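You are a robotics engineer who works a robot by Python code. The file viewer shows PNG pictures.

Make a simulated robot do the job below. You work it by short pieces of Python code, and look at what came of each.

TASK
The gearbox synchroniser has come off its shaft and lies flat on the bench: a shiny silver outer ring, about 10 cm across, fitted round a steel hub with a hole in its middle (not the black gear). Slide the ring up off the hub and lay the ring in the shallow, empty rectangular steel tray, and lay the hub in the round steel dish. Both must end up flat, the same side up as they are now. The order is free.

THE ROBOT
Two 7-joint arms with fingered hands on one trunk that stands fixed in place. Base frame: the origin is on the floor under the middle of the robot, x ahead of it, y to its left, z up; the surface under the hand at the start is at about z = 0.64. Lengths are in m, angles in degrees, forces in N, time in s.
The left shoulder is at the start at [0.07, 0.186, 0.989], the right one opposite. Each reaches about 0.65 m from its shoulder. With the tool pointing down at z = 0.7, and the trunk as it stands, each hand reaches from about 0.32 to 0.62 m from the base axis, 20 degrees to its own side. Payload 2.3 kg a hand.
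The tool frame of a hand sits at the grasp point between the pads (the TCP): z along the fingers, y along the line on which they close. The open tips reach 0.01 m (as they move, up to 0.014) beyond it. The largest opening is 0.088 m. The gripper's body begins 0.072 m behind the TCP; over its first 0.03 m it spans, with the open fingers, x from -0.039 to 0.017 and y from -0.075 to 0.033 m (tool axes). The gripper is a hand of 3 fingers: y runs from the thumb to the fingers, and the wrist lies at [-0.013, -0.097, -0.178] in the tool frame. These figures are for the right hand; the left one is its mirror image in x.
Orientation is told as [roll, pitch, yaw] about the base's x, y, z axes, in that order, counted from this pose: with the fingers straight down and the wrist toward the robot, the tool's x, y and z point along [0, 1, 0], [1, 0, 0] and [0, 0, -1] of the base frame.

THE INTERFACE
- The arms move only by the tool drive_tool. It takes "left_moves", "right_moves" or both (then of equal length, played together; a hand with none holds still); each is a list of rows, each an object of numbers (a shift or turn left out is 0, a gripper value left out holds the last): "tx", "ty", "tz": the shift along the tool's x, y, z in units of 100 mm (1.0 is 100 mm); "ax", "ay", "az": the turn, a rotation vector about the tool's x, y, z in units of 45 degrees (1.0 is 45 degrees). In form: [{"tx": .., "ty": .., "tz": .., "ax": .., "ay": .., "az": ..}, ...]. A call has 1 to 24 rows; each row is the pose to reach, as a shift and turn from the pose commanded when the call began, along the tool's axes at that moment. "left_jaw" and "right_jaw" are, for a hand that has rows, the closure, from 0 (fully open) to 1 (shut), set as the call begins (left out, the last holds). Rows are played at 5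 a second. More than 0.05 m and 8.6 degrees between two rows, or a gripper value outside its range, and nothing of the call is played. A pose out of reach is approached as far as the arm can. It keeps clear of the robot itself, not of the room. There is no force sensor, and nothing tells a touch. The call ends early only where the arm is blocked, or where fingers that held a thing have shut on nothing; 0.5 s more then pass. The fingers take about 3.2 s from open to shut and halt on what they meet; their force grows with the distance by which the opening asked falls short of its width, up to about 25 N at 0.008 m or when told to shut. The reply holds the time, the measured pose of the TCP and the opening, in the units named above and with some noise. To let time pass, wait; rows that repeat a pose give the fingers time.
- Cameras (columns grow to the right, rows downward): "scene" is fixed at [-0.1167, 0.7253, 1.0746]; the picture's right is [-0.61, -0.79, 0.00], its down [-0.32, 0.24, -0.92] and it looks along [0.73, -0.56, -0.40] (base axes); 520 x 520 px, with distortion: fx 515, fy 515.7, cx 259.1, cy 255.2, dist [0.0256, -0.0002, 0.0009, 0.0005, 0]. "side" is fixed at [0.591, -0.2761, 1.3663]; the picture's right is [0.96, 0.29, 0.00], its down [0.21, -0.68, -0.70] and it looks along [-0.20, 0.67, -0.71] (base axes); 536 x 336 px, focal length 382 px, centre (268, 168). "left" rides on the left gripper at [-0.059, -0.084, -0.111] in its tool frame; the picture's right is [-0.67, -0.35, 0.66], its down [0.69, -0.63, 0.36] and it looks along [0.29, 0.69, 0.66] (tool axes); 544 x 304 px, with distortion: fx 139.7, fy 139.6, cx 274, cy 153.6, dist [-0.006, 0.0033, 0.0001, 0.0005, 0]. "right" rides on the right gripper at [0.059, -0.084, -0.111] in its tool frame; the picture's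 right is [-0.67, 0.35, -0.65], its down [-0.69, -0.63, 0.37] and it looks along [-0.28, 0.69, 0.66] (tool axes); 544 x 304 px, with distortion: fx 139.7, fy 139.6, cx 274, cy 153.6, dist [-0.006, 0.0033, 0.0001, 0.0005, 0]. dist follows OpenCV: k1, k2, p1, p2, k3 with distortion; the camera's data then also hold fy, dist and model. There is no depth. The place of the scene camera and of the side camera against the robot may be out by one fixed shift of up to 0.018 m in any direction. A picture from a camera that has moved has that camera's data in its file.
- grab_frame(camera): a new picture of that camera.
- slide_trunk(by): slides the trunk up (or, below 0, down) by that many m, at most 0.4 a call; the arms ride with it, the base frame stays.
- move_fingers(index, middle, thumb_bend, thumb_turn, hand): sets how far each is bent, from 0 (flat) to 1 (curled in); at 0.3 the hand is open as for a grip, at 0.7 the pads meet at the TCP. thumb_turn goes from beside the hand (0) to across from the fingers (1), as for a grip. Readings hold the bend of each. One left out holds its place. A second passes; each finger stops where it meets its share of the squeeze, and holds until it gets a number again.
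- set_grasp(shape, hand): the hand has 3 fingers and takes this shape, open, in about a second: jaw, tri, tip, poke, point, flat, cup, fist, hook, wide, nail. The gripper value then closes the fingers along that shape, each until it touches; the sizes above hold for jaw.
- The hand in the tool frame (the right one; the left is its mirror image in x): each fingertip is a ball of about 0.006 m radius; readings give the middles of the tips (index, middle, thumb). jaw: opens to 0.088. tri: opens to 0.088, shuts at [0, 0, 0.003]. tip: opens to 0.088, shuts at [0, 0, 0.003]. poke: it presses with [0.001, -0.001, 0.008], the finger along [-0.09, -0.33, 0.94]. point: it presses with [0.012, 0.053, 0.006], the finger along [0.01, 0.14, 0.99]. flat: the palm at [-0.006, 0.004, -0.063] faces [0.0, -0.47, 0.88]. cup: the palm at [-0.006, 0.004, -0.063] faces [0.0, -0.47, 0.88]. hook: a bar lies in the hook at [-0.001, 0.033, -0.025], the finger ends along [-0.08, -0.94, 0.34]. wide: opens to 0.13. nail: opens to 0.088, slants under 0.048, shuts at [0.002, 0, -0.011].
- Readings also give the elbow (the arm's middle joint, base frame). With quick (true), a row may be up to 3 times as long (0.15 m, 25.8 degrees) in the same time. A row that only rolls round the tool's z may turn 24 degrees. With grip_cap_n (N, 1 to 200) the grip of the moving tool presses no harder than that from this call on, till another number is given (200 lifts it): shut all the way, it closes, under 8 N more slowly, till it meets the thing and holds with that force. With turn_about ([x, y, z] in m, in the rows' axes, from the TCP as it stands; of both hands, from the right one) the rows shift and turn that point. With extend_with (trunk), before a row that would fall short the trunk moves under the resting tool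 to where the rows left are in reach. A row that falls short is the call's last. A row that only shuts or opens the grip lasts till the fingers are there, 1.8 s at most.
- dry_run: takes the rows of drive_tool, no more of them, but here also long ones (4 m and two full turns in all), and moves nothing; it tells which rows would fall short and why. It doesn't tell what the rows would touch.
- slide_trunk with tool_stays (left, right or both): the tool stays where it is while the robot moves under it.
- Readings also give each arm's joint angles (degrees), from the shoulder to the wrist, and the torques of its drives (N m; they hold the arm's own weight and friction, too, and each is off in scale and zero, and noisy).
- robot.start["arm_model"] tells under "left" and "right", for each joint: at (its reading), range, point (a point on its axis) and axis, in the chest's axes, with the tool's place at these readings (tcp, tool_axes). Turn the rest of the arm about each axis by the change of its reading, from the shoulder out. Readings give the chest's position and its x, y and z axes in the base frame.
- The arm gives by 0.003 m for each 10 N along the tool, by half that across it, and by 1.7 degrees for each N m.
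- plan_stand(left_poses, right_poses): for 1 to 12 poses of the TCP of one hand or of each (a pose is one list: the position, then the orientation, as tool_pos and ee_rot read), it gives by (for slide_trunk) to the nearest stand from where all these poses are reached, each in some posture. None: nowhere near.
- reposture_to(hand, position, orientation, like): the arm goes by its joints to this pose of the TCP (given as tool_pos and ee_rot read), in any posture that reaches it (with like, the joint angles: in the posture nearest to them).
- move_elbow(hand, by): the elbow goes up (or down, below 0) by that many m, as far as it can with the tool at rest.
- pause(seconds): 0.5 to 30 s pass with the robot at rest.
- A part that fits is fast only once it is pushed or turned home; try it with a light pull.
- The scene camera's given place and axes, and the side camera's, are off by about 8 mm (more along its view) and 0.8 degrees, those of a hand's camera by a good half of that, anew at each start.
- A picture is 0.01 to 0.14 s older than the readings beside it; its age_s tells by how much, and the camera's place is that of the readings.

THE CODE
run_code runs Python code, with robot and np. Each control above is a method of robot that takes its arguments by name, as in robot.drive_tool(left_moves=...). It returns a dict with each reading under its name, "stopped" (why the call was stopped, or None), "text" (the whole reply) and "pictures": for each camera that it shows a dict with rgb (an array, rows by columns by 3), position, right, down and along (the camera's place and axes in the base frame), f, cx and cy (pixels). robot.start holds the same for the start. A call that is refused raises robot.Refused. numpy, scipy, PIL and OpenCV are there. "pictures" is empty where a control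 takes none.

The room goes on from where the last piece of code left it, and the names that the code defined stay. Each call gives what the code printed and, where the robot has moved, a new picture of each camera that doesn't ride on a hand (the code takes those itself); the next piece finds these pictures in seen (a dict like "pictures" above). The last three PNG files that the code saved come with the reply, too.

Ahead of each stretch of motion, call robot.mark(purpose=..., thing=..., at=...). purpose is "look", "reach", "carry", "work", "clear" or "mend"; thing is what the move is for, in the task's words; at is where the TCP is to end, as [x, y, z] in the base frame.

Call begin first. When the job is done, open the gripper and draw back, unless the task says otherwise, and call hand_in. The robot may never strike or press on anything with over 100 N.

Request:
begin()

```text
The code runs in /workdir/runs/start0.
clock: 0.0
left_tool_pos: [0.2567, 0.3743, 0.9312]
left_ee_rot: [0.0, 0.1, 0.1]
left_gripper_width: 0.0876
left_shape: jaw
left_bend: [0.3, 0.3, 0.3, 0.97]
left_fingertips: [[-0.0059, 0.0492, 0.0023], [0.0102, 0.0504, 0.0032], [-0.0002, -0.0502, 0.001]]
left_joint angles: [149.9, -4.5, -86.0, 123.8, -108.1, 75.9, 63.7]
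left_joint torques: [2.75, -1.76, -1.33, -1.78, 0.3, 0.21, 0.06]
left_elbow: [0.1886, 0.1893, 1.1874]
right_tool_pos: [0.4382, 0.0329, 0.8482]
right_ee_rot: [-0.2, 0.0, 0.2]
right_gripper_width: 0.0878
right_shape: jaw
right_bend: [0.3, 0.3, 0.3, 0.97]
right_fingertips: [[0.0049, 0.0488, 0.0018], [-0.0085, 0.0495, 0.0031], [-0.0006, -0.0497, 0.0012]]
right_joint angles: [122.0, 0.6, 62.3, 92.0, 83.1, 62.5, -85.7]
right_joint torques: [4.39, 1.52, 1.9, -2.44, -0.2, 0.01, -0.04]
right_elbow: [0.2683, -0.1681, 1.0998]
trunk travel left (down, up): [-0.547, 0.293]
chest position: [0.0037, 0.0027, 0.9901]
chest axes: [[1.0, 0.0, -0.0041], [0.0, 1.0, -0.0021], [0.0041, 0.0021, 1.0]]
at 0 s; pictures: scene, side
```

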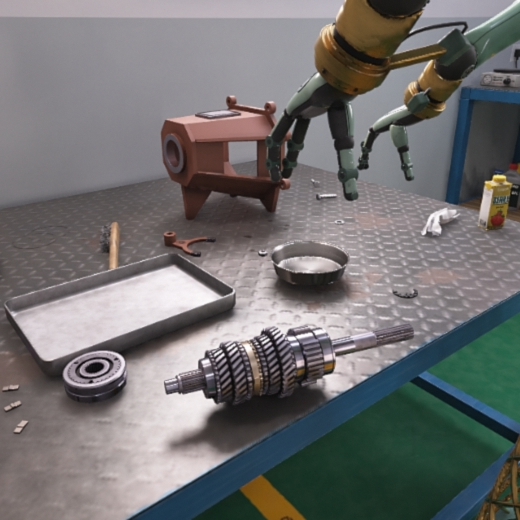

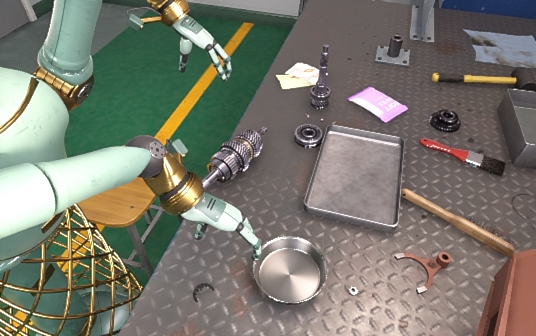

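```python
from PIL import Image
import cv2, json
print({k:(v if k not in('pictures',) else list(v)) for k,v in robot.start.items() if k!='text'})
P={}
for c in ['scene','side','left','right']:
    r=robot.grab_frame(camera=c)
    P[c]=r['pictures'][c]
    print(c,{k:v for k,v in P[c].items() if k!='rgb'})
def up(p,box,s,name):
    im=Image.fromarray(np.asarray(p['rgb']).astype(np.uint8)).crop(box)
    im=im.resize((im.width*s,im.height*s),Image.LANCZOS); im.save(name)
up(P['scene'],(40,320,160,420),8,'a.png')
up(P['side'],(270,105,350,165),12,'b.png')
up(P['left'],(0,0,544,304),2,'c.png')
```

```text
{'stopped': None, 'clock': 0.0, 'left_tool_pos': [0.2567, 0.3743, 0.9312], 'left_ee_rot': [0.0, 0.1, 0.1], 'left_gripper_width': 0.0876, 'left_shape': 'jaw', 'left_bend': [0.3, 0.3, 0.3, 0.97], 'left_fingertips': [[-0.0059, 0.0492, 0.0023], [0.0102, 0.0504, 0.0032], [-0.0002, -0.0502, 0.001]], 'left_joint angles': [149.9, -4.5, -86.0, 123.8, -108.1, 75.9, 63.7], 'left_joint torques': [2.75, -1.76, -1.33, -1.78, 0.3, 0.21, 0.06], 'left_elbow': [0.1886, 0.1893, 1.1874], 'right_tool_pos': [0.4382, 0.0329, 0.8482], 'right_ee_rot': [-0.2, 0.0, 0.2], 'right_gripper_width': 0.0878, 'right_shape': 'jaw', 'right_bend': [0.3, 0.3, 0.3, 0.97], 'right_fingertips': [[0.0049, 0.0488, 0.0018], [-0.0085, 0.0495, 0.0031], [-0.0006, -0.0497, 0.0012]], 'right_joint angles': [122.0, 0.6, 62.3, 92.0, 83.1, 62.5, -85.7], 'right_joint torques': [4.39, 1.52, 1.9, -2.44, -0.2, 0.01, -0.04], 'right_elbow': [0.2683, -0.1681, 1.0998], 'trunk travel left (down, up)': [-0.547, 0.293], 'chest position': [0.0037, 0.0027, 0.9901], 'chest axes': [[1.0, 0.0, -0.0041], [0.0, 1.0, -0.0021], [0.0041, 0.0021, 1.0]], 'pictures': ['scene', 'right', 'left', 'side'], 'arm_model': {'left': {'at': [149.94, -4.5, -86.01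, 123.83, -108.08, 75.91, 63.68], 'range': [[-66.0, 170.0], [-23.0, 147.0], [-147.0, 147.0], [2.0, 144.0], [-164.0, 164.0], [-115.0, 115.0], [-172.0, 172.0]], 'point': [[0.0659, 0.1302, 0.0003], [0.0659, 0.1839, 0.0004], [0.1, 0.1784, 0.0597], [0.1817, 0.1884, 0.199], [0.1793, 0.2585, 0.1855], [0.1515, 0.3835, 0.1206], [0.1849, 0.3837, 0.0769]], 'axis': [[0.0, -1.0, -0.0021], [-0.8676, -0.001, 0.4973], [-0.4958, 0.0802, -0.8647], [-0.8627, 0.0683, 0.501], [0.1936, -0.8707, 0.4521], [-0.7118, -0.4418, -0.546], [-0.6077, -0.0024, 0.7942]], 'slides': [False, False, False, False, False, False, False], 'tcp': [0.2497, 0.3714, -0.0566], 'tool_axes': [[0.0, 1.0, 0.003], [1.0, 0.0, 0.0074], [0.0074, 0.003, -1.0]]}, 'right': {'at': [122.02, 0.59, 62.31, 91.99, 83.13, 62.5, -85.68], 'range': [[-66.0, 170.0], [-23.0, 147.0], [-147.0, 147.0], [2.0, 144.0], [-164.0, 164.0], [-115.0, 115.0], [-172.0, 172.0]], 'point': [[0.0659, -0.1343, -0.0003], [0.0659, -0.188, -0.0004], [0.124, -0.1888, 0.0362], [0.2653, -0.1702, 0.1128], [0.3003, -0.1099, 0.0974], [0.3327, 0.0174, 0.0394], [0.3662, 0.0176, -0.0043]], 'axis': [[0.0, -1.0, -0.0021], [0.5337, 0.0018, -0.8457], [0.8456, -0.0114, 0.5337], [-0.4685, 0.4631, 0.7523], [0.2263, 0.8861, -0.4045], [-0.7918, -0.0746, -0.6063], [0.6078, 0.0034, -0.7941]], 'slides': [False, False, False, False, False, False, False], 'tcp': [0.4309, 0.0308, -0.1377], 'tool_axes': [[-0.0014, 1.0, 0.0031], [1.0, 0.0014, 0.0075], [0.0075, 0.0032, -1.0]]}}}
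scene {'position': array([-0.1167,  0.7253,  1.0746]), 'right': array([-0.6107, -0.7919,  0.    ]), 'down': array([-0.3151,  0.243 , -0.9174]), 'along': array([ 0.7265, -0.5603, -0.3979]), 'f': 515.0, 'cx': 259.1, 'cy': 255.2, 'fy': 515.7, 'dist': array([ 0.0256, -0.0002,  0.0009,  0.0005,  0.    ]), 'model': 'radial', 'age_s': 0.088}
side {'position': array([ 0.591 , -0.2761,  1.3663]), 'right': array([0.9566, 0.2916, 0.    ]), 'down': array([ 0.2075, -0.6809, -0.7023]), 'along': array([-0.2048,  0.6718, -0.7119]), 'f': 382.4, 'cx': 268.0, 'cy': 168.0, 'age_s': 0.081}
left {'position': array([0.1729, 0.3159, 1.0407]), 'right': array([-0.3482, -0.6709, -0.6548]), 'down': array([-0.6299,  0.6847, -0.3665]), 'along': array([ 0.6942,  0.2849, -0.6609]), 'f': 139.7, 'cx': 274.0, 'cy': 153.6, 'fy': 139.6, 'dist': array([-0.006 ,  0.0033,  0.0001,  0.0005,  0.    ]), 'model': 'radial', 'age_s': 0.045}
right {'position': array([0.3532, 0.0923, 0.9596]), 'right': array([ 0.3506, -0.6677,  0.6567]), 'down': array([-0.6297, -0.6871, -0.3624]), 'along': array([ 0.6932, -0.2864, -0.6614]), 'f': 139.7, 'cx': 274.0, 'cy': 153.6, 'fy': 139.6, 'dist': array([-0.006 ,  0.0033,  0.0001,  0.0005,  0.    ]), 'model': 'radial', 'age_s': 0.048}
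at 0 s; pictures: a.png, b.png, c.png
```

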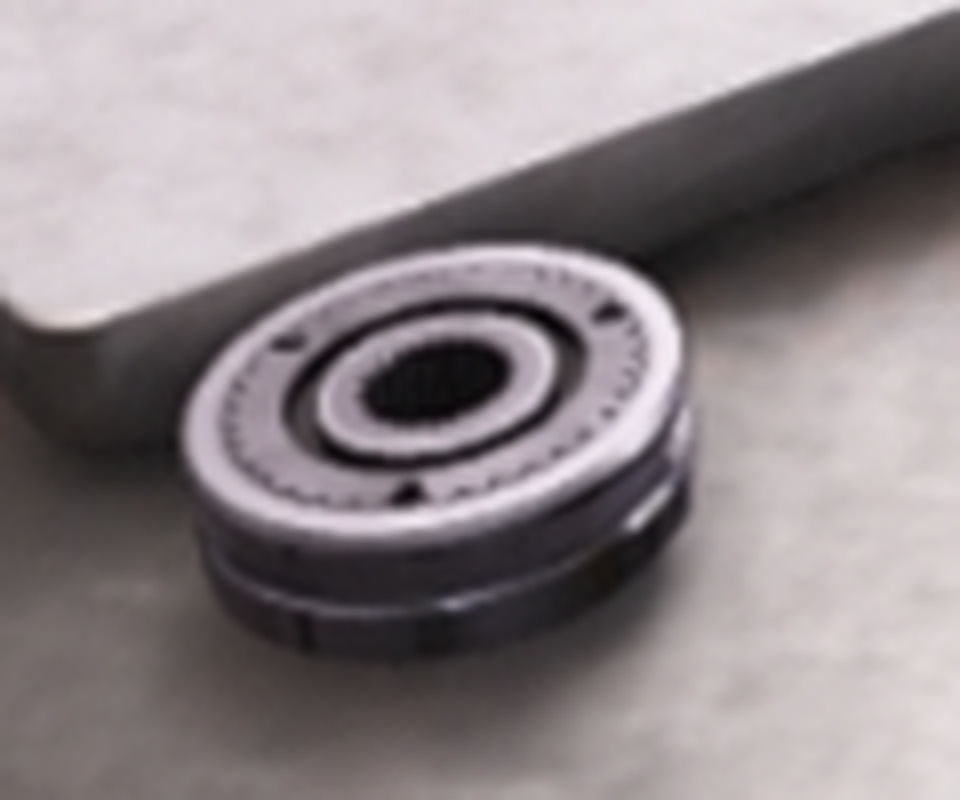

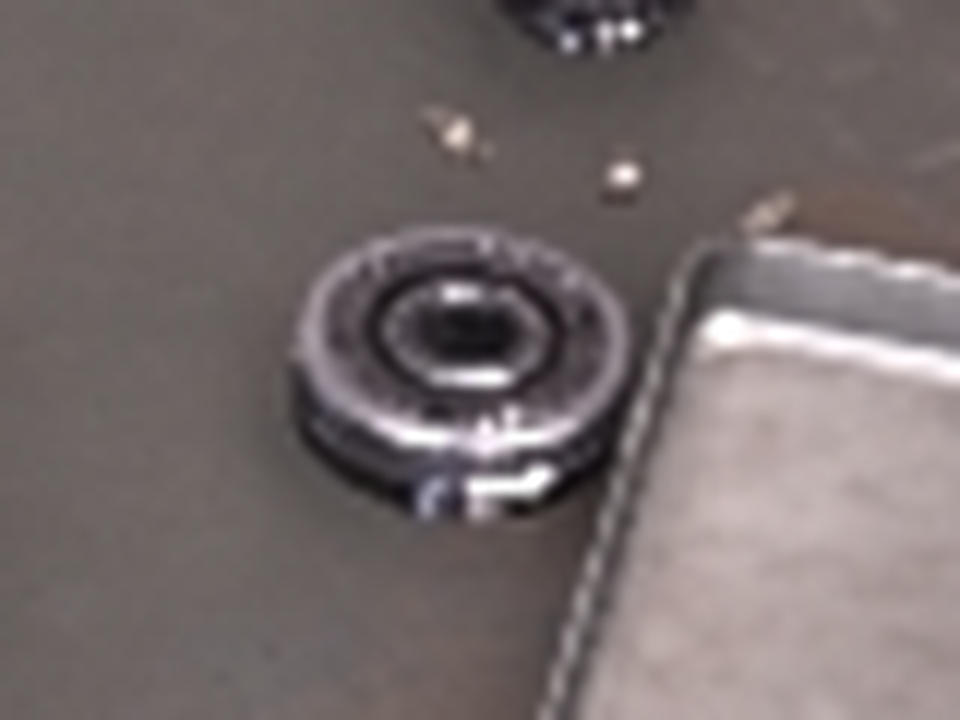

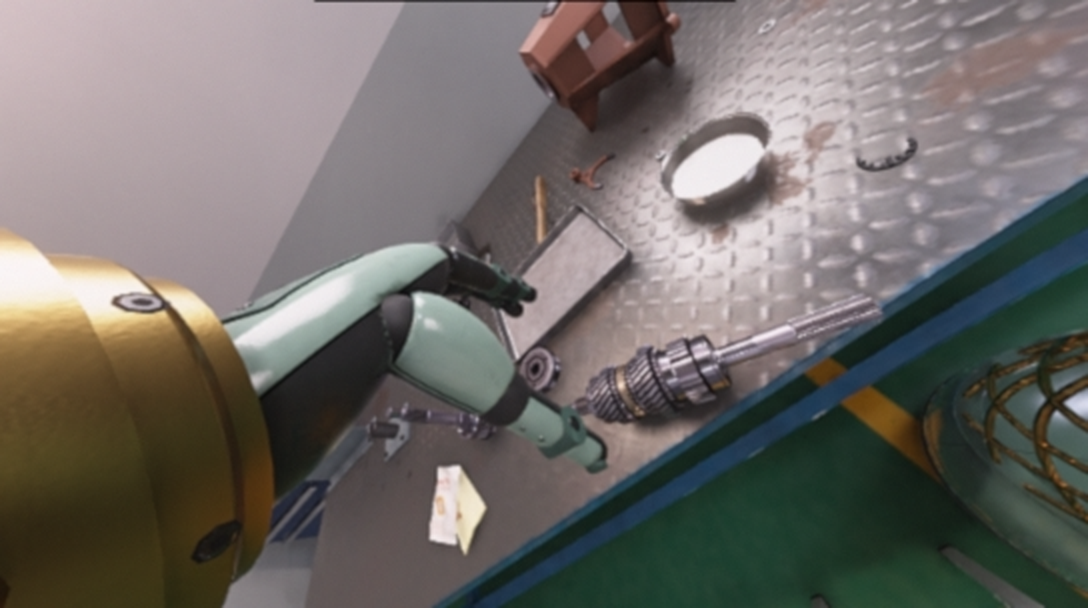

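```python
def K(p): return np.array([[p['f'],0,p['cx']],[0,p.get('fy',p['f']),p['cy']],[0,0,1.]])
def D(p): return np.array(p.get('dist',np.zeros(5)),float)
def Rc(p): return np.array([p['right'],p['down'],p['along']],float)
def ray(p,uv):
    n=cv2.undistortPoints(np.array([[uv]],float),K(p),D(p))[0,0]
    d=Rc(p).T@np.array([n[0],n[1],1]); return d/np.linalg.norm(d)
def onz(p,uv,z):
    d=ray(p,uv); o=np.array(p['position']); return o+d*(z-o[2])/d[2]
def proj(p,X):
    X=np.atleast_2d(np.array(X,float)); c=(X-p['position'])@Rc(p).T
    return cv2.projectPoints(c,np.zeros(3),np.zeros(3),K(p),D(p))[0][:,0]
def tri(*obs):
    A=np.zeros((3,3));b=np.zeros(3)
    for p,uv in obs:
        d=ray(p,uv);M=np.eye(3)-np.outer(d,d);A+=M;b+=M@p['position']
    X=np.linalg.solve(A,b)
    return X,[np.round(proj(p,X)[0]-uv,1) for p,uv in obs]
np.set_printoptions(precision=4,suppress=True)
sc=(40+436/8-.5,320+381/8-.5); sd=(270+465/12-.5,105+331/12-.5)
print(tri((P['scene'],sc),(P['side'],sd)))
print(tri((P['scene'],sc),(P['side'],sd),(P['left'],(537/2-.5,370/2-.5))))
up(P['right'],(0,0,544,304),2,'a.png')
up(P['side'],(180,90,450,336),4,'b.png')
up(P['scene'],(0,200,440,460),3,'c.png')
```

```text
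(array([0.4588, 0.5519, 0.6706]), [array([1.3, 0.8]), array([ 0.5, -0.5])])
(array([0.4606, 0.552 , 0.6728]), [array([ 0.5, -1.2]), array([ 1.2, -1. ]), array([1.2, 0.7])])
at 0 s; pictures: a.png, b.png, c.png
```

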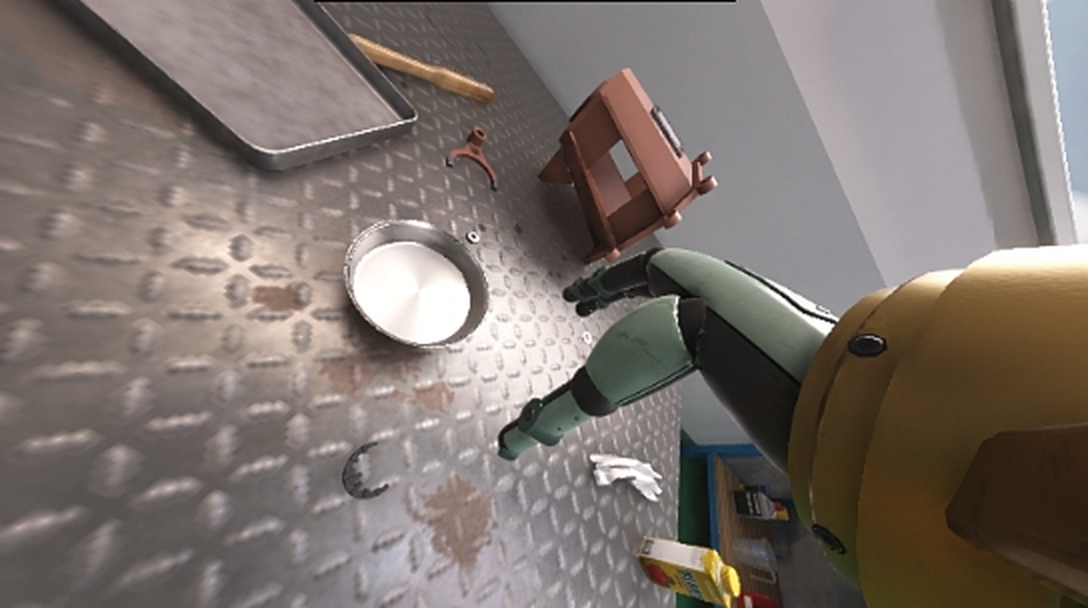

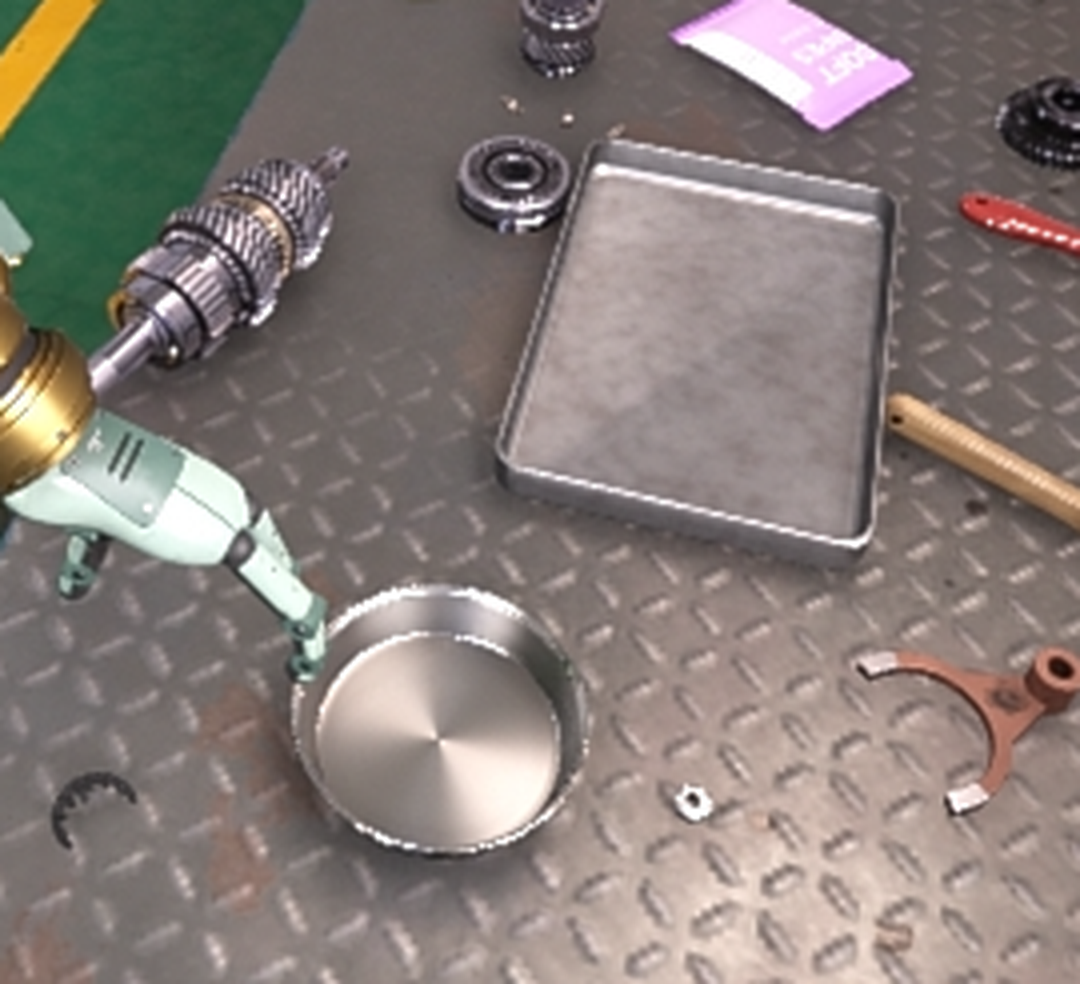

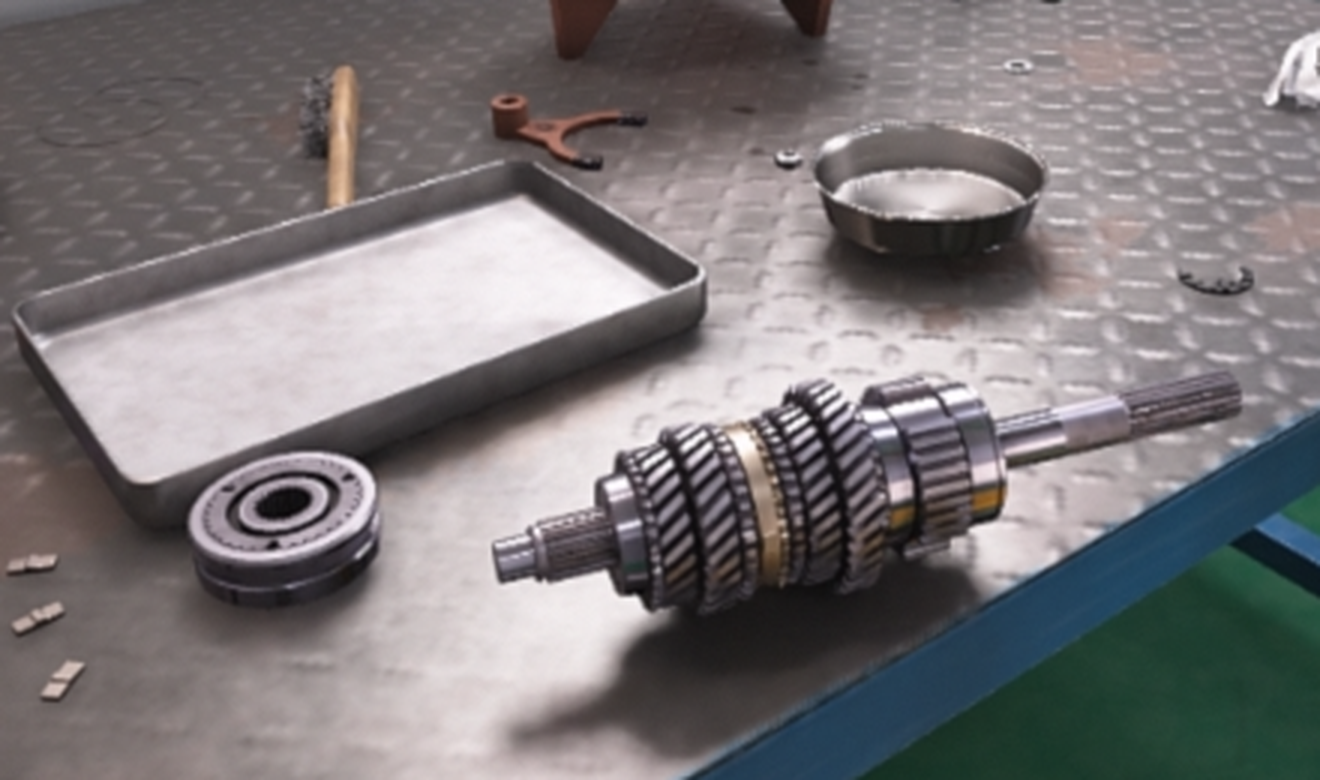

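```python
from scipy.spatial.transform import Rotation as Rot
from PIL import ImageDraw
R0=np.array([[0,1,0],[1,0,0],[0,0,-1.]]).T
def Rt(rpy): return Rot.from_euler('xyz',rpy,degrees=True).as_matrix()@R0
def rpy_of(R): return Rot.from_matrix(R@R0.T).as_euler('xyz',degrees=True)
def tips(r,h): return np.array(r[h+'_tool_pos'])+np.array(r[h+'_fingertips'])@Rt(r[h+'_ee_rot']).T
def ov(p,box,s,name,pts=(),lines=()):
    im=Image.fromarray(np.asarray(p['rgb']).astype(np.uint8)).crop(box)
    im=im.resize((im.width*s,im.height*s),Image.BICUBIC); d=ImageDraw.Draw(im)
    f=lambda X:(proj(p,X)+.5-np.array(box[:2]))*s
    if len(pts):
        for u,v in f(pts): d.ellipse([u-3,v-3,u+3,v+3],outline=(255,0,0))
    for L in lines: d.line([tuple(q) for q in f(L)],fill=(0,255,0),width=1)
    im.save(name)
S=robot.start
T=np.vstack([tips(S,'left'),tips(S,'right')])
ov(P['scene'],(260,120,430,220),7,'a.png',T)
ov(P['side'],(165,40,245,95),10,'b.png',T)
ov(P['side'],(185,215,275,270),10,'c.png',T)
print(proj(P['scene'],T),proj(P['side'],T))
```

```text
[[281.427  176.5629]
 [269.2857 179.5138]
 [344.2886 197.3645]
 [358.1735 171.7129]
 [362.9437 171.1687]
 [405.8534 182.6187]] [[227.6296  77.1188]
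 [230.9174  73.633 ]
 [185.4714  67.8801]
 [262.9714 250.3351]
 [260.846  258.0197]
 [203.7753 237.782 ]]
at 0 s; pictures: a.png, b.png, c.png
```

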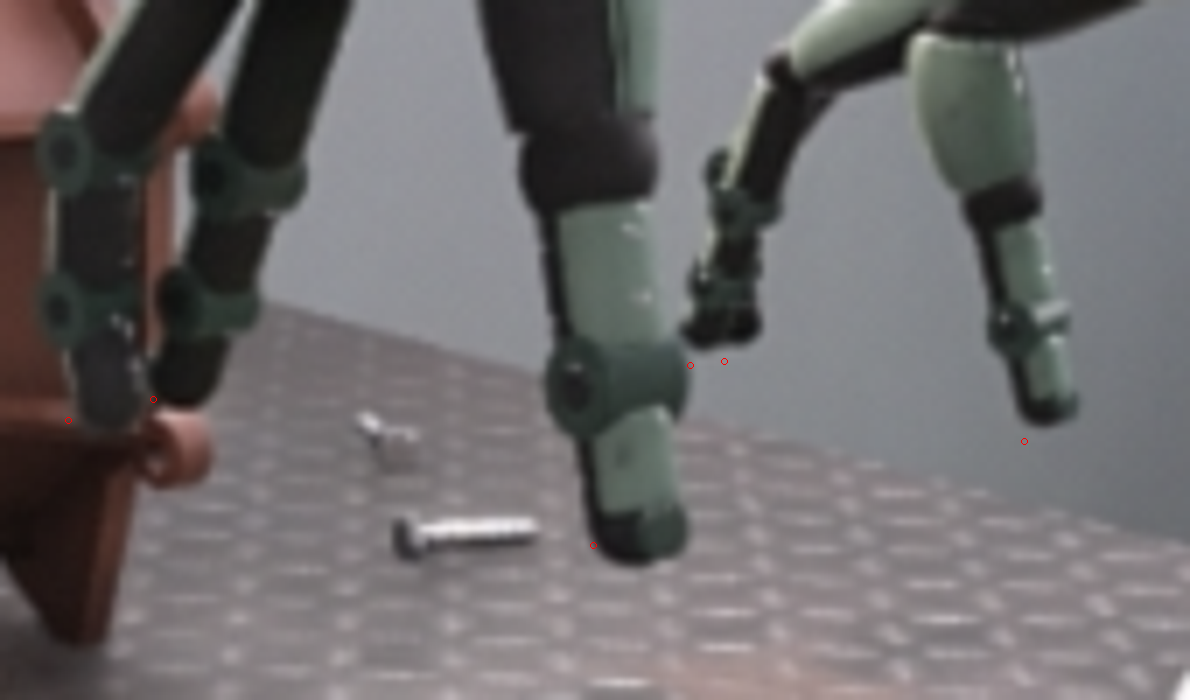

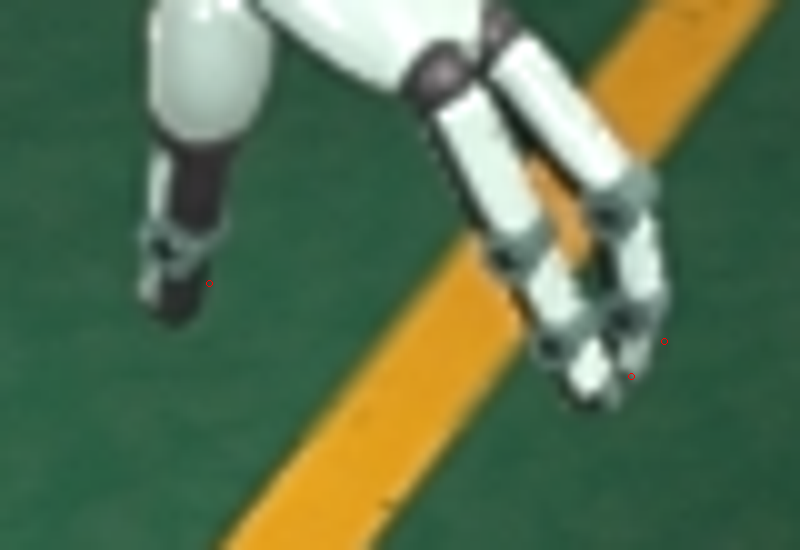

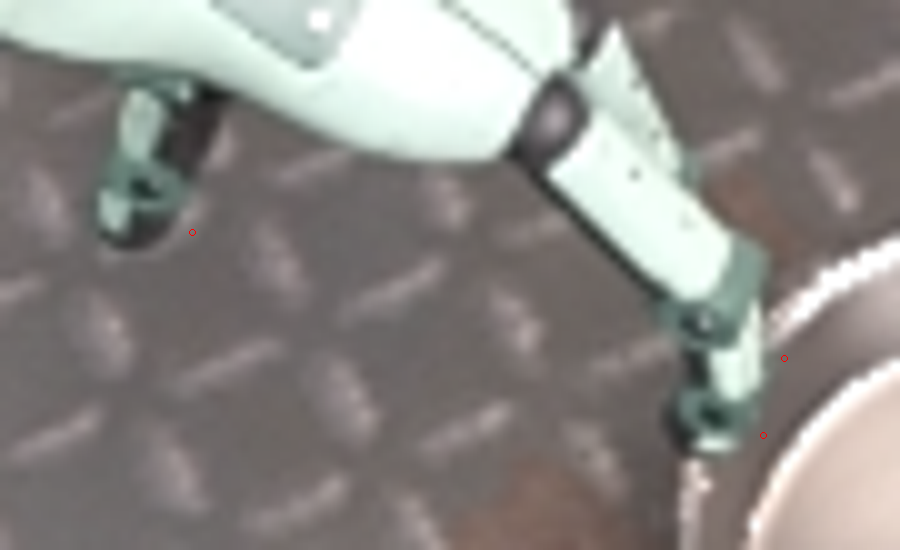

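```python
ov(P['left'],(230,60,400,245),6,'a.png',tips(S,'left'))
ov(P['right'],(110,20,310,260),5,'b.png',tips(S,'right'))
ov(P['scene'],(150,210,430,310),5,'c.png')
```

```text
at 0 s; pictures: a.png, b.png, c.png
```

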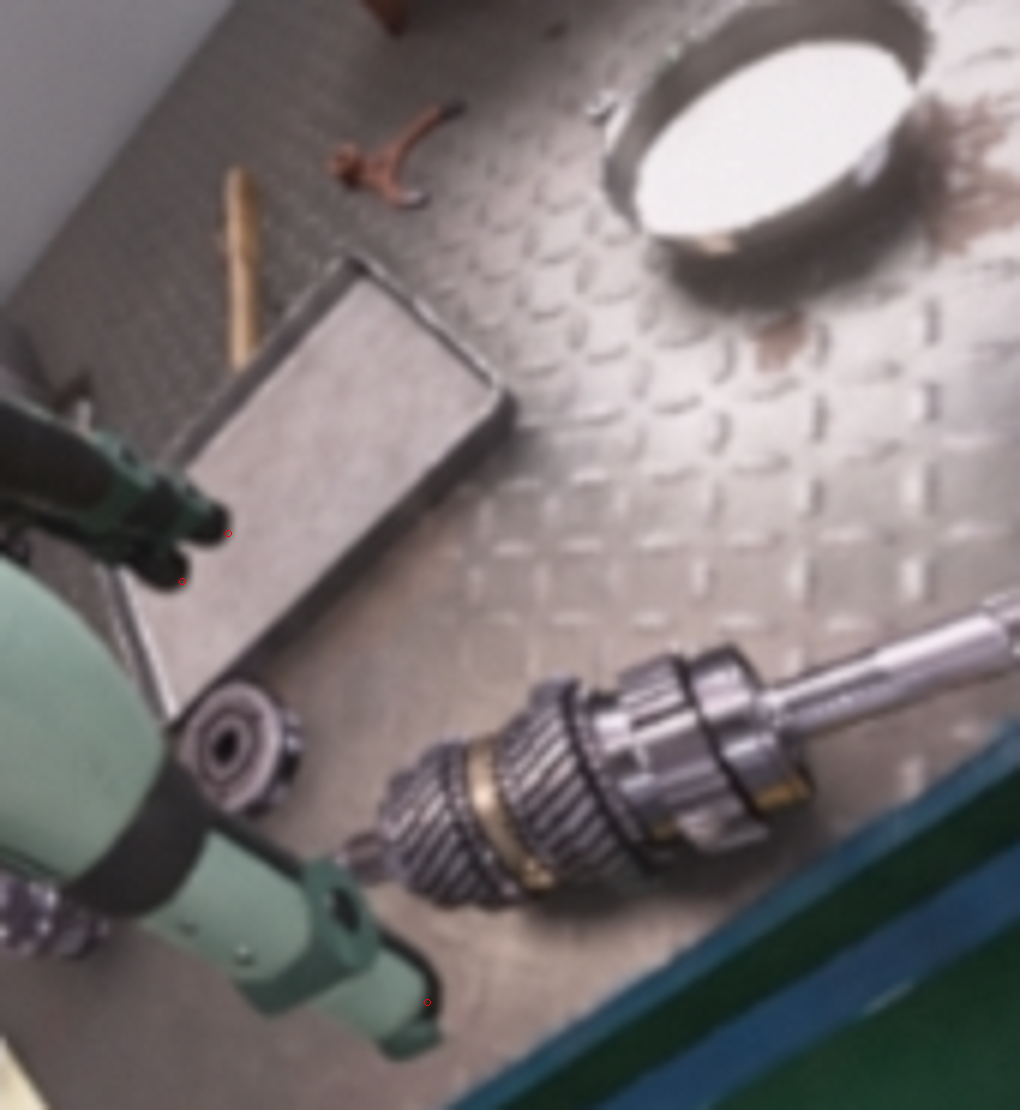

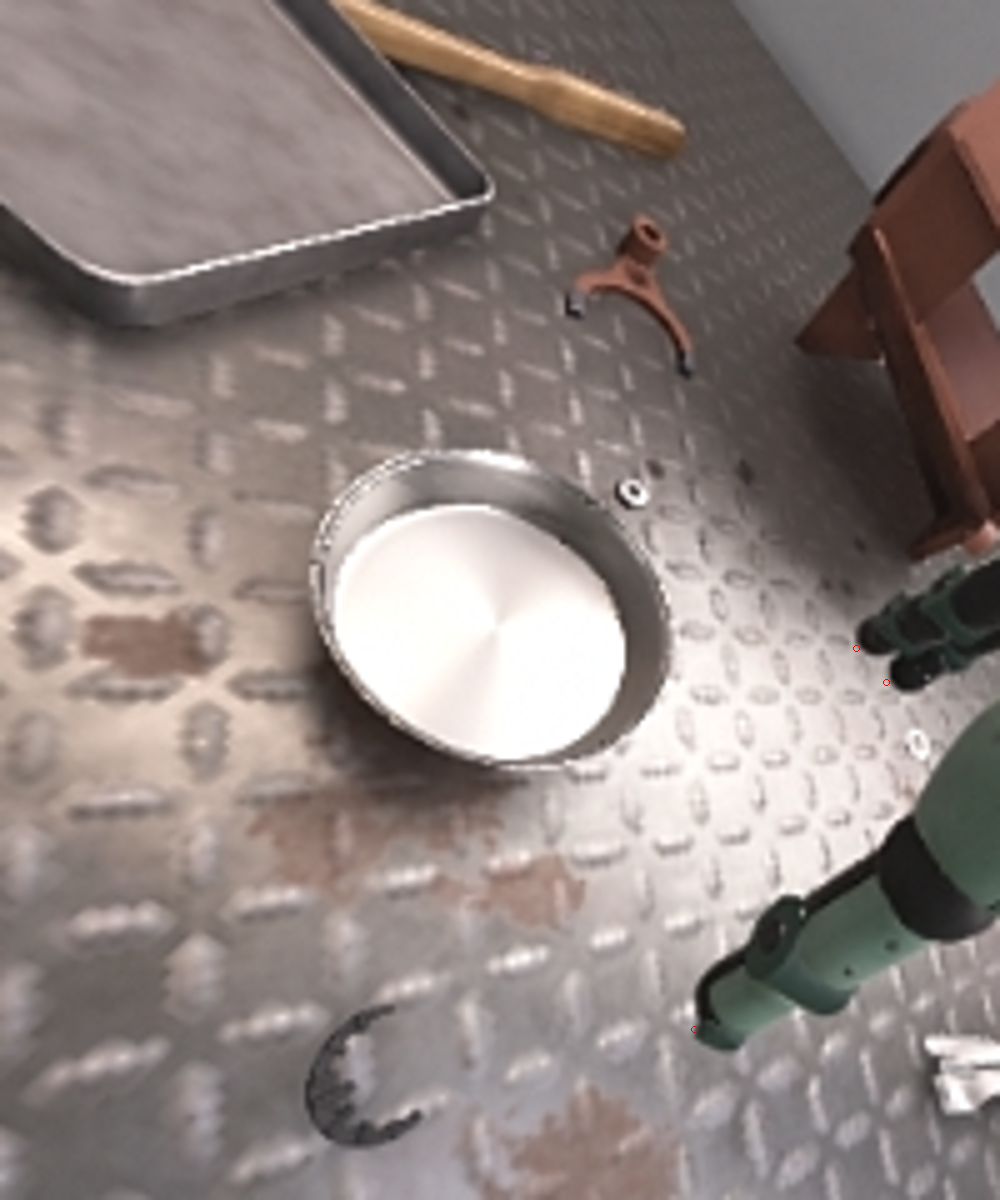

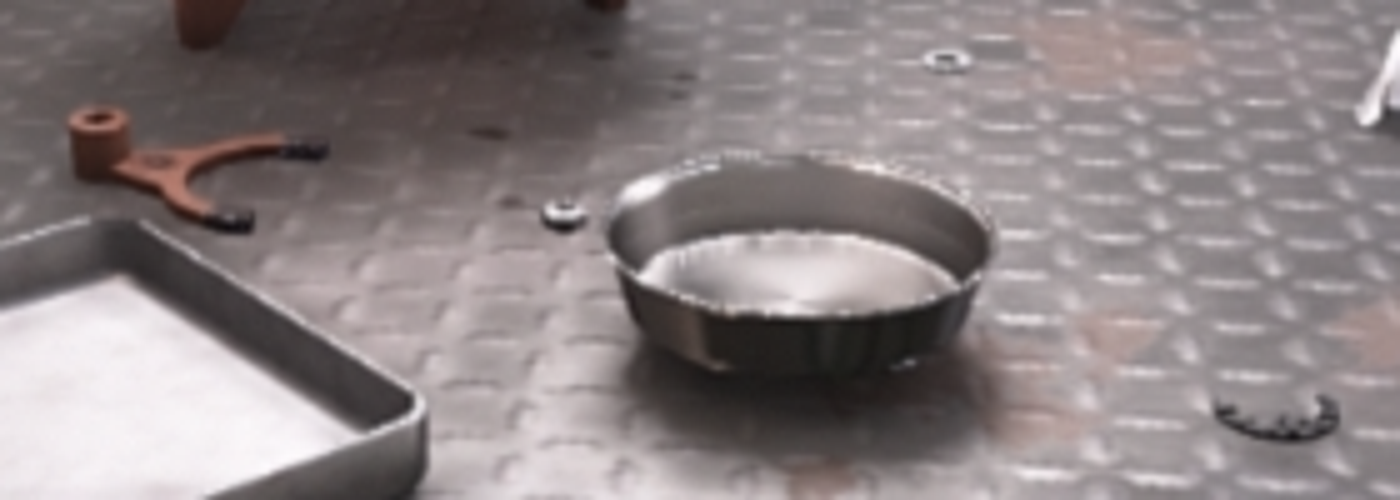

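```python
from scipy.optimize import least_squares
def px(x0,y0,s): return lambda u,v:(x0+u/s-.5,y0+v/s-.5)
scA=px(260,120,7); scB=px(150,210,5); scC=px(0,200,3); scD=px(40,320,8)
sdA=px(165,40,10); sdB=px(185,215,10); sdC=px(180,90,4); sdD=px(270,105,12)
lf=px(230,60,6); lf2=px(0,0,2); rg=px(110,20,5)
views={c:(c,P[c]) for c in P}
feat={
'sync':[('scene',scD(436,381)),('side',sdD(465,331)),('left',lf(226,745))],
'nut':[('scene',scB(564,207)),('side',sdC(694,798)),('right',rg(634,491)),('left',lf(602,104))],
'boss':[('scene',scB(98,119)),('side',sdC(1060,666)),('right',rg(649,234)),('left',lf(345,160))],
'ft1':[('scene',scB(232,217)),('side',sdC(878,662)),('right',rg(575,301)),('left',lf(413,199))],
'ft2':[('scene',scB(305,146)),('side',sdC(966,796)),('right',rg(687,362)),('left',lf(453,107))],
'dishc':[('scene',scB(800,300)),('side',sdC(440,742)),('right',rg(497,632))],
'washer':[('scene',scB(947,60)),('right',rg(918,743)),('left',lf2(767,26))],
'k1':[('scene',scC(32,563)),('side',sdD(770,212))],
'k2':[('scene',scC(38,617)),('side',sdD(623,174))],
'k3':[('scene',scC(63,680)),('side',sdD(457,133))],
'spot':[('scene',scB(488,133)),('right',rg(745,470)),('left',lf(556,30))],
'tc1':[('scene',scB(420,406)),('right',rg(130,279)),('side',sdC(502,460)),('left',lf(503,390))],
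'tc2':[('scene',scB(112,217)),('right',rg(490,194)),('side',sdC(864,545)),('left',lf(350,253))],
}
TL=tips(S,'left');TR=tips(S,'right')
known=[('scene',scA(188,372),TL[0],1.2),('scene',scA(108,394),TL[1],1.2),('scene',scA(633,524),TL[2],1.2),
('scene',scA(706,330),TR[0],1.2),('scene',scA(740,324),TR[1],1.2),('scene',scA(1043,404),TR[2],1.2),
('side',sdA(590,386),TL[0],1),('side',sdA(628,352),TL[1],1),('side',sdA(174,298),TL[2],1),('side',sdB(138,218),TR[2],1),('side',sdB(706,425),TR[1],1.5),
('left',lf(207,522),TL[0],.8),('left',lf(163,568),TL[1],.8),('left',lf(408,1000),TL[2],1.5),
('right',rg(878,637),TR[0],.8),('right',rg(908,672),TR[1],.8),('right',rg(722,1015),TR[2],1.5)]
cams=['scene','side','left','right']
def corr(p,x):
    q=dict(p); R=Rc(p); q['position']=p['position']+R.T@x[:3]
    R2=Rot.from_rotvec(x[3:]).as_matrix()@R
    q['right'],q['down'],q['along']=R2; return q
def BA():
    names=list(feat)
    X0=np.array([tri(*[(views[v][1],uv) for v,uv in feat[n]])[0] for n in names])
    def res(x,verbose=False):
        C={c:x[6*i:6*i+6] for i,c in enumerate(cams)}
        Q={v:corr(p,C[c]) for v,(c,p) in views.items()}
        r=[]
        for i,n in enumerate(names):
            X=x[24+3*i:27+3*i]; e=[proj(Q[v],X)[0]-uv for v,uv in feat[n]]
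            r+=list(np.ravel(e)/0.5)
            if verbose: print(n,X,np.round(np.ravel(e),1))
        for v,uv,X,s in known:
            e=proj(Q[v],X)[0]-uv; r+=list(e/s)
            if verbose: print(v,np.round(e,1),end=';')
        for c in cams:
            sp,sr=(0.011,0.8) if c in('scene','side') else (0.004,0.4)
            r+=list(C[c][:3]/sp)+list(C[c][3:]/np.radians(sr))
        return np.array(r)
    s=least_squares(res,np.r_[np.zeros(24),X0.ravel()],loss='soft_l1',x_scale=0.01)
    res(s.x,True)
    C={c:s.x[6*i:6*i+6] for i,c in enumerate(cams)}
    print(); [print(c,C[c][:3],np.degrees(C[c][3:])) for c in cams]
    return C,{n:s.x[24+3*i:27+3*i] for i,n in enumerate(names)}
C,F=BA()
Q={c:corr(P[c],C[c]) for c in cams}
```

```text
sync [0.4686 0.5596 0.665 ] [-0.  -0.1  0.2 -0.   0.3  0.3]
nut [0.6604 0.1249 0.6474] [ 0.2  0.2  0.1 -0.1 -0.1  0.  -0.3 -0.3]
boss [0.8343 0.2472 0.6637] [-0.   0.1 -0.1  0.1  0.1 -0.  -0.4 -0.2]
ft1 [0.7454 0.2352 0.6447] [-0.2 -0.1 -0.1 -0.   0.  -0.   0.6 -0. ]
ft2 [0.7932 0.1679 0.6442] [-0.1 -0.1 -0.1  0.1  0.2  0.2 -0.3  0.2]
dishc [0.5285 0.1152 0.6513] [-0.2  0.1 -0.3 -0.   0.3 -0. ]
washer [ 0.693  -0.1349  0.6429] [-0.1 -0.1  0.   0.1  0.1  0.1]
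k1 [0.5275 0.6531 0.6426] [-0.1 -0.1 -0.1  0.2]
k2 [0.4892 0.6602 0.6418] [ 0.1  0.1  0.1 -0.2]
k3 [0.4441 0.6625 0.6416] [-0.1 -0.1 -0.2  0.2]
spot [0.7641 0.088  0.6393] [-0.1 -0.2 -0.   0.2  0.   0.2]
tc1 [0.5234 0.2945 0.668 ] [ 0.1 -0.1 -2.7  0.3  1.6  0.4 -0.4 -0.8]
tc2 [0.7297 0.2969 0.666 ] [ 0.5  0.5  0.4 -0.4  0.3 -0.3  0.1  0.1]
scene [0.  0.5];scene [-0.6  0.4];scene [ 0.2 -0.5];scene [ 0.5 -0.2];scene [0.4 0. ];scene [ 0.4 -0.1];side [-0.2 -0.2];side [-0.7 -0.2];side [-0.2 -0.6];side [0.5 0.4];side [-0.3 -0.4];left [ 0.6 -0.3];left [0.2 0.3];left [-1.1  0.1];right [-0.2  0.1];right [-0.4  0. ];right [ 1. -2.];
scene [-0.0063 -0.0031 -0.002 ] [ 0.6807 -0.0093 -0.4909]
side [ 0.0081 -0.0017 -0.0098] [ 0.1471 -0.1477  0.0247]
left [0.0039 0.0014 0.0036] [0.3794 0.0763 0.2921]
right [-0.0046  0.0026 -0.0026] [0.1033 0.322  0.1272]
at 0 s; pictures: none, as the robot has not moved
```

```python
def circ(c,r,z,n=90):
    a=np.linspace(0,2*np.pi,n); return np.c_[c[0]+r*np.cos(a),c[1]+r*np.sin(a),np.full(n,z)]
def rect(p,c,half,z,N=800,rings=(),grid=None):
    g=np.linspace(half,-half,N); X,Y=np.meshgrid(c[0]+g,c[1]+g,indexing='ij')  # up=+x, left=+y
    uv=proj(p,np.c_[X.ravel(),Y.ravel(),np.full(N*N,z)]).reshape(N,N,2).astype(np.float32)
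    im=Image.fromarray(cv2.remap(np.asarray(p['rgb']).astype(np.uint8),uv[...,0],uv[...,1],cv2.INTER_CUBIC))
    d=ImageDraw.Draw(im); k=(N-1)/(2*half); m=(N-1)/2
    for r in rings:
        for a in np.linspace(0,2*np.pi,48,endpoint=False):
            u,v=m+r*k*np.cos(a),m+r*k*np.sin(a); d.ellipse([u-1,v-1,u+1,v+1],fill=(0,255,0))
    if grid:
        for t in np.arange(np.ceil((c[0]-half)/grid)*grid,c[0]+half,grid):
            v=m-(t-c[0])*k; d.line([0,v,N,v],fill=(0,200,0)); d.text((2,v),'x%.2f'%t,fill=(255,255,0))
        for t in np.arange(np.ceil((c[1]-half)/grid)*grid,c[1]+half,grid):
            u=m-(t-c[1])*k; d.line([u,0,u,N],fill=(0,200,0)); d.text((u+2,2),'y%.2f'%t,fill=(255,255,0))
    return im
def side_by(ims,name):
    W=sum(i.width for i in ims);H=max(i.height for i in ims);o=Image.new('RGB',(W,H));x=0
    for i in ims:o.paste(i,(x,0));x+=i.width
    o.save(name)
c0=F['sync']
side_by([rect(Q[c],c0,0.08,0.665,700,rings=(.01,.02,.03,.04,.05)) for c in('scene','side')],'a.png')
side_by([rect(Q[c],(0.52,0.42),0.4,0.667,800,grid=0.05) for c in('scene','side')],'b.png')
side_by([rect(Q[c],F['dishc'],0.11,0.68,500,rings=(.0,.06,.07,.08)) for c in('scene','side','right')],'c.png')
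```

```text
at 0 s; pictures: a.png, b.png, c.png
```

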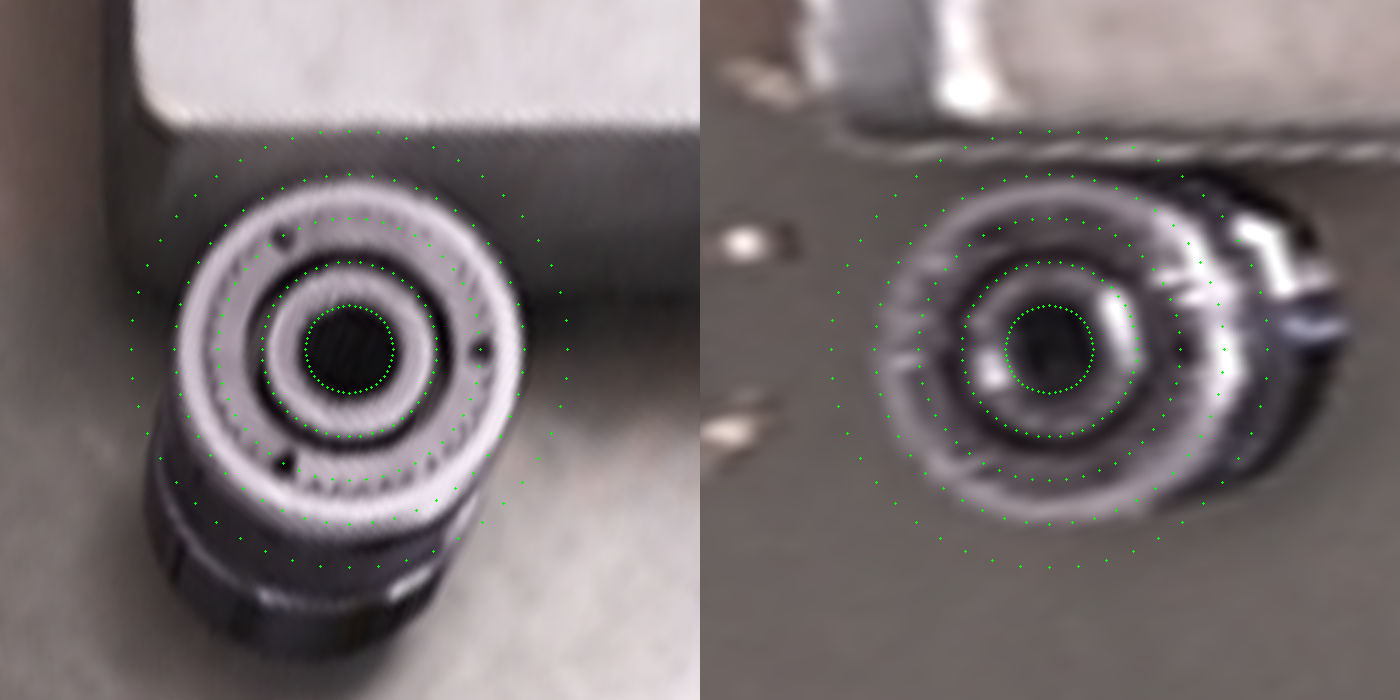

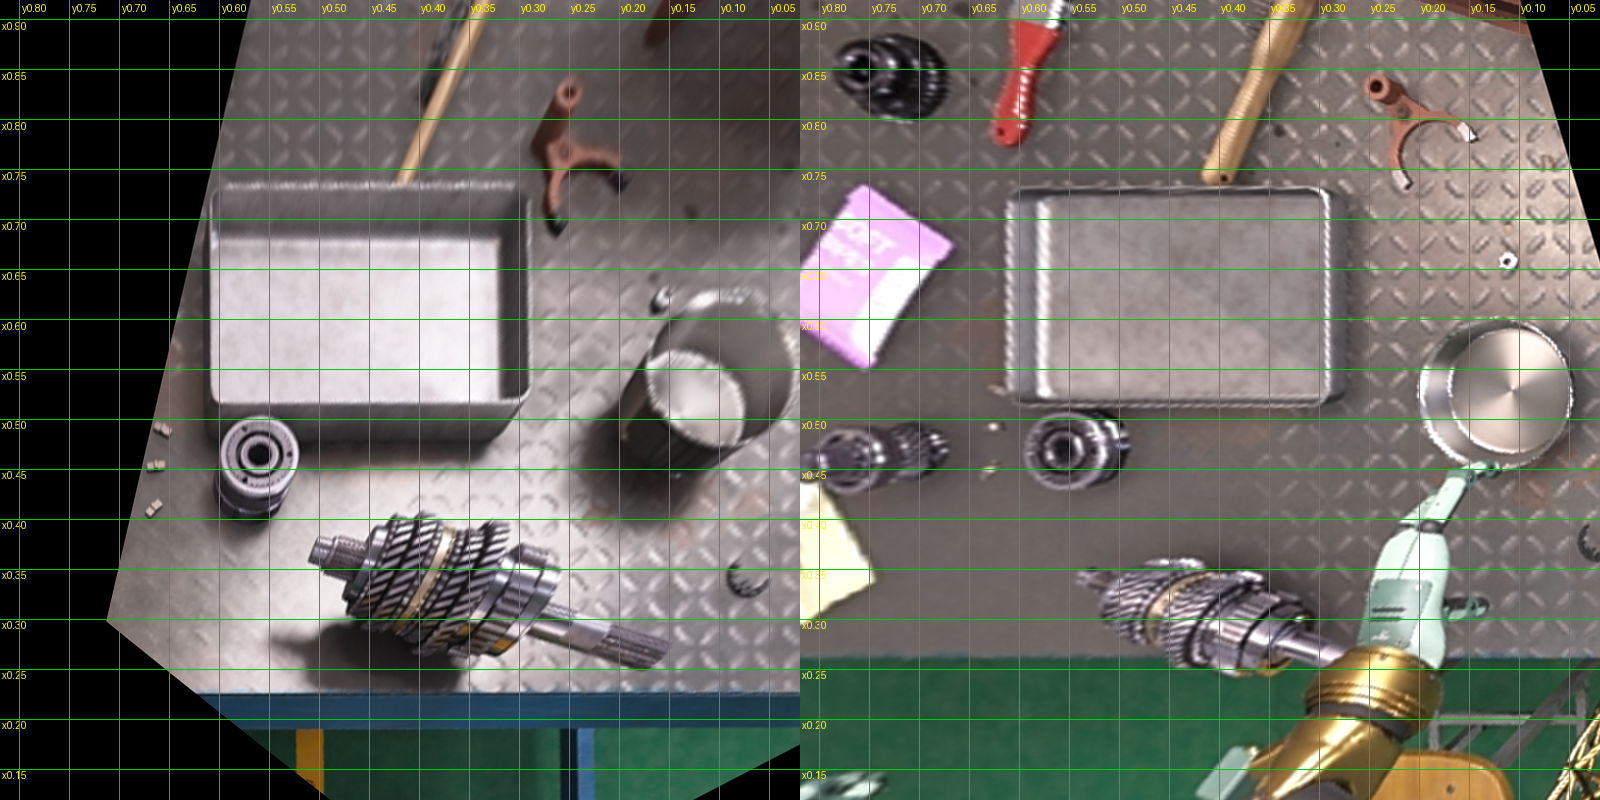

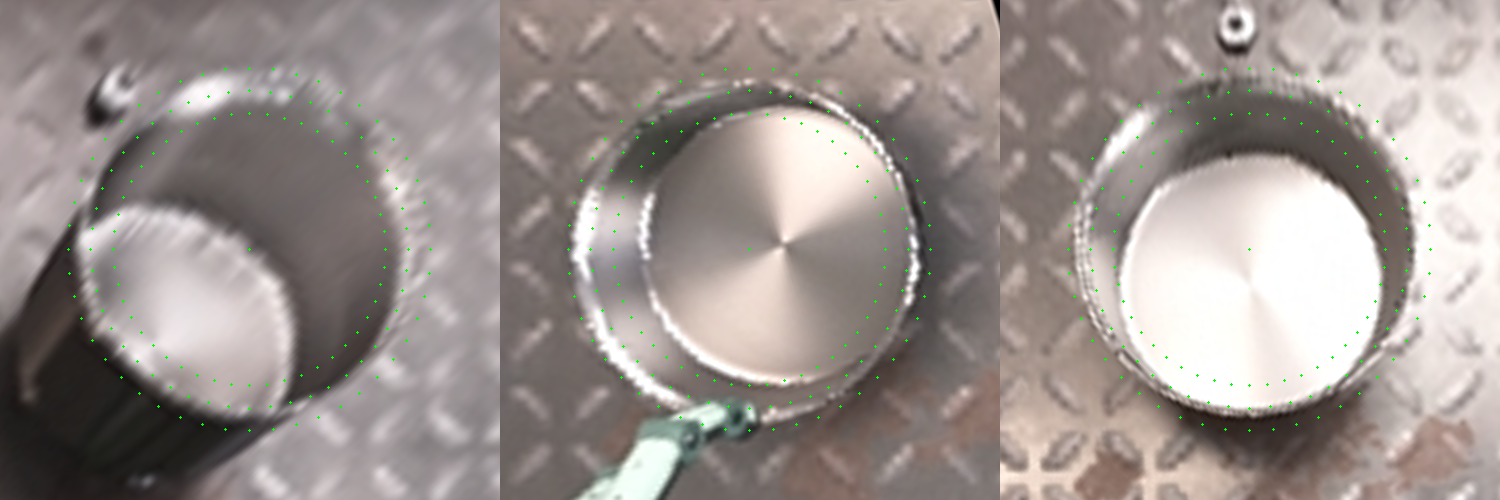

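```python
def Rg(yaw,roll=0,pitch=0):
    # yaw about base z; roll about the closing axis (wrist moves toward tool +x for roll>0); pitch: wrist moves toward -y
    return Rt([0,0,yaw])@Rot.from_euler('y',-roll,degrees=True).as_matrix()@Rot.from_euler('x',-pitch,degrees=True).as_matrix()
W=np.array([0.013,-0.097,-0.178]); sh=np.array([0.07,0.186,0.989])
g=np.array([0.4686,0.5596,0.656])
for yaw,roll,pitch in [(45,0,0),(55,0,0),(60,0,3),(60,0,6),(60,10,0),(70,10,0),(70,15,0),(70,20,0),(80,15,0),(80,20,0),(90,10,0),(90,15,0),(90,20,0),(90,25,0),(90,30,0),(75,15,4)]:
    R=Rg(yaw,roll,pitch); w=g+R@W
    r=robot.plan_stand(left_poses=[list(g)+list(rpy_of(R)),list(g+[0,0,0.06])+list(rpy_of(R))])
    print(yaw,roll,pitch,w,round(np.linalg.norm((w-sh)[:2]),3),r['text'][:200])
```

```text
45 0 0 [0.3908 0.5002 0.834 ] 0.449 by: None
55 0 0 [0.4023 0.4876 0.834 ] 0.449 by: None
60 0 3 [0.4043 0.4741 0.8287] 0.441 by: None
60 0 6 [0.3998 0.4664 0.8229] 0.433 by: None
60 10 0 [0.3822 0.4975 0.829 ] 0.441 by: None
70 10 0 [0.3943 0.4834 0.829 ] 0.44 by: None
70 15 0 [0.3803 0.4885 0.8246] 0.433 by: None
70 20 0 [0.3667 0.4934 0.8188] 0.427 by: None
80 15 0 [0.394  0.4743 0.8246] 0.434 by: None
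80 20 0 [0.3798 0.4768 0.8188] 0.425 by: None
90 10 0 [0.4249 0.4626 0.829 ] 0.45 by: None
90 15 0 [0.41   0.4626 0.8246] 0.438 by: None
90 20 0 [0.3955 0.4626 0.8188] 0.427 by: None
90 25 0 [0.3816 0.4626 0.8118] 0.417 by: None
90 30 0 [0.3683 0.4626 0.8037] 0.407 by: -0.1
75 15 4 [0.3855 0.4688 0.8176] 0.424 by: None
at 0 s; pictures: scene, side
```

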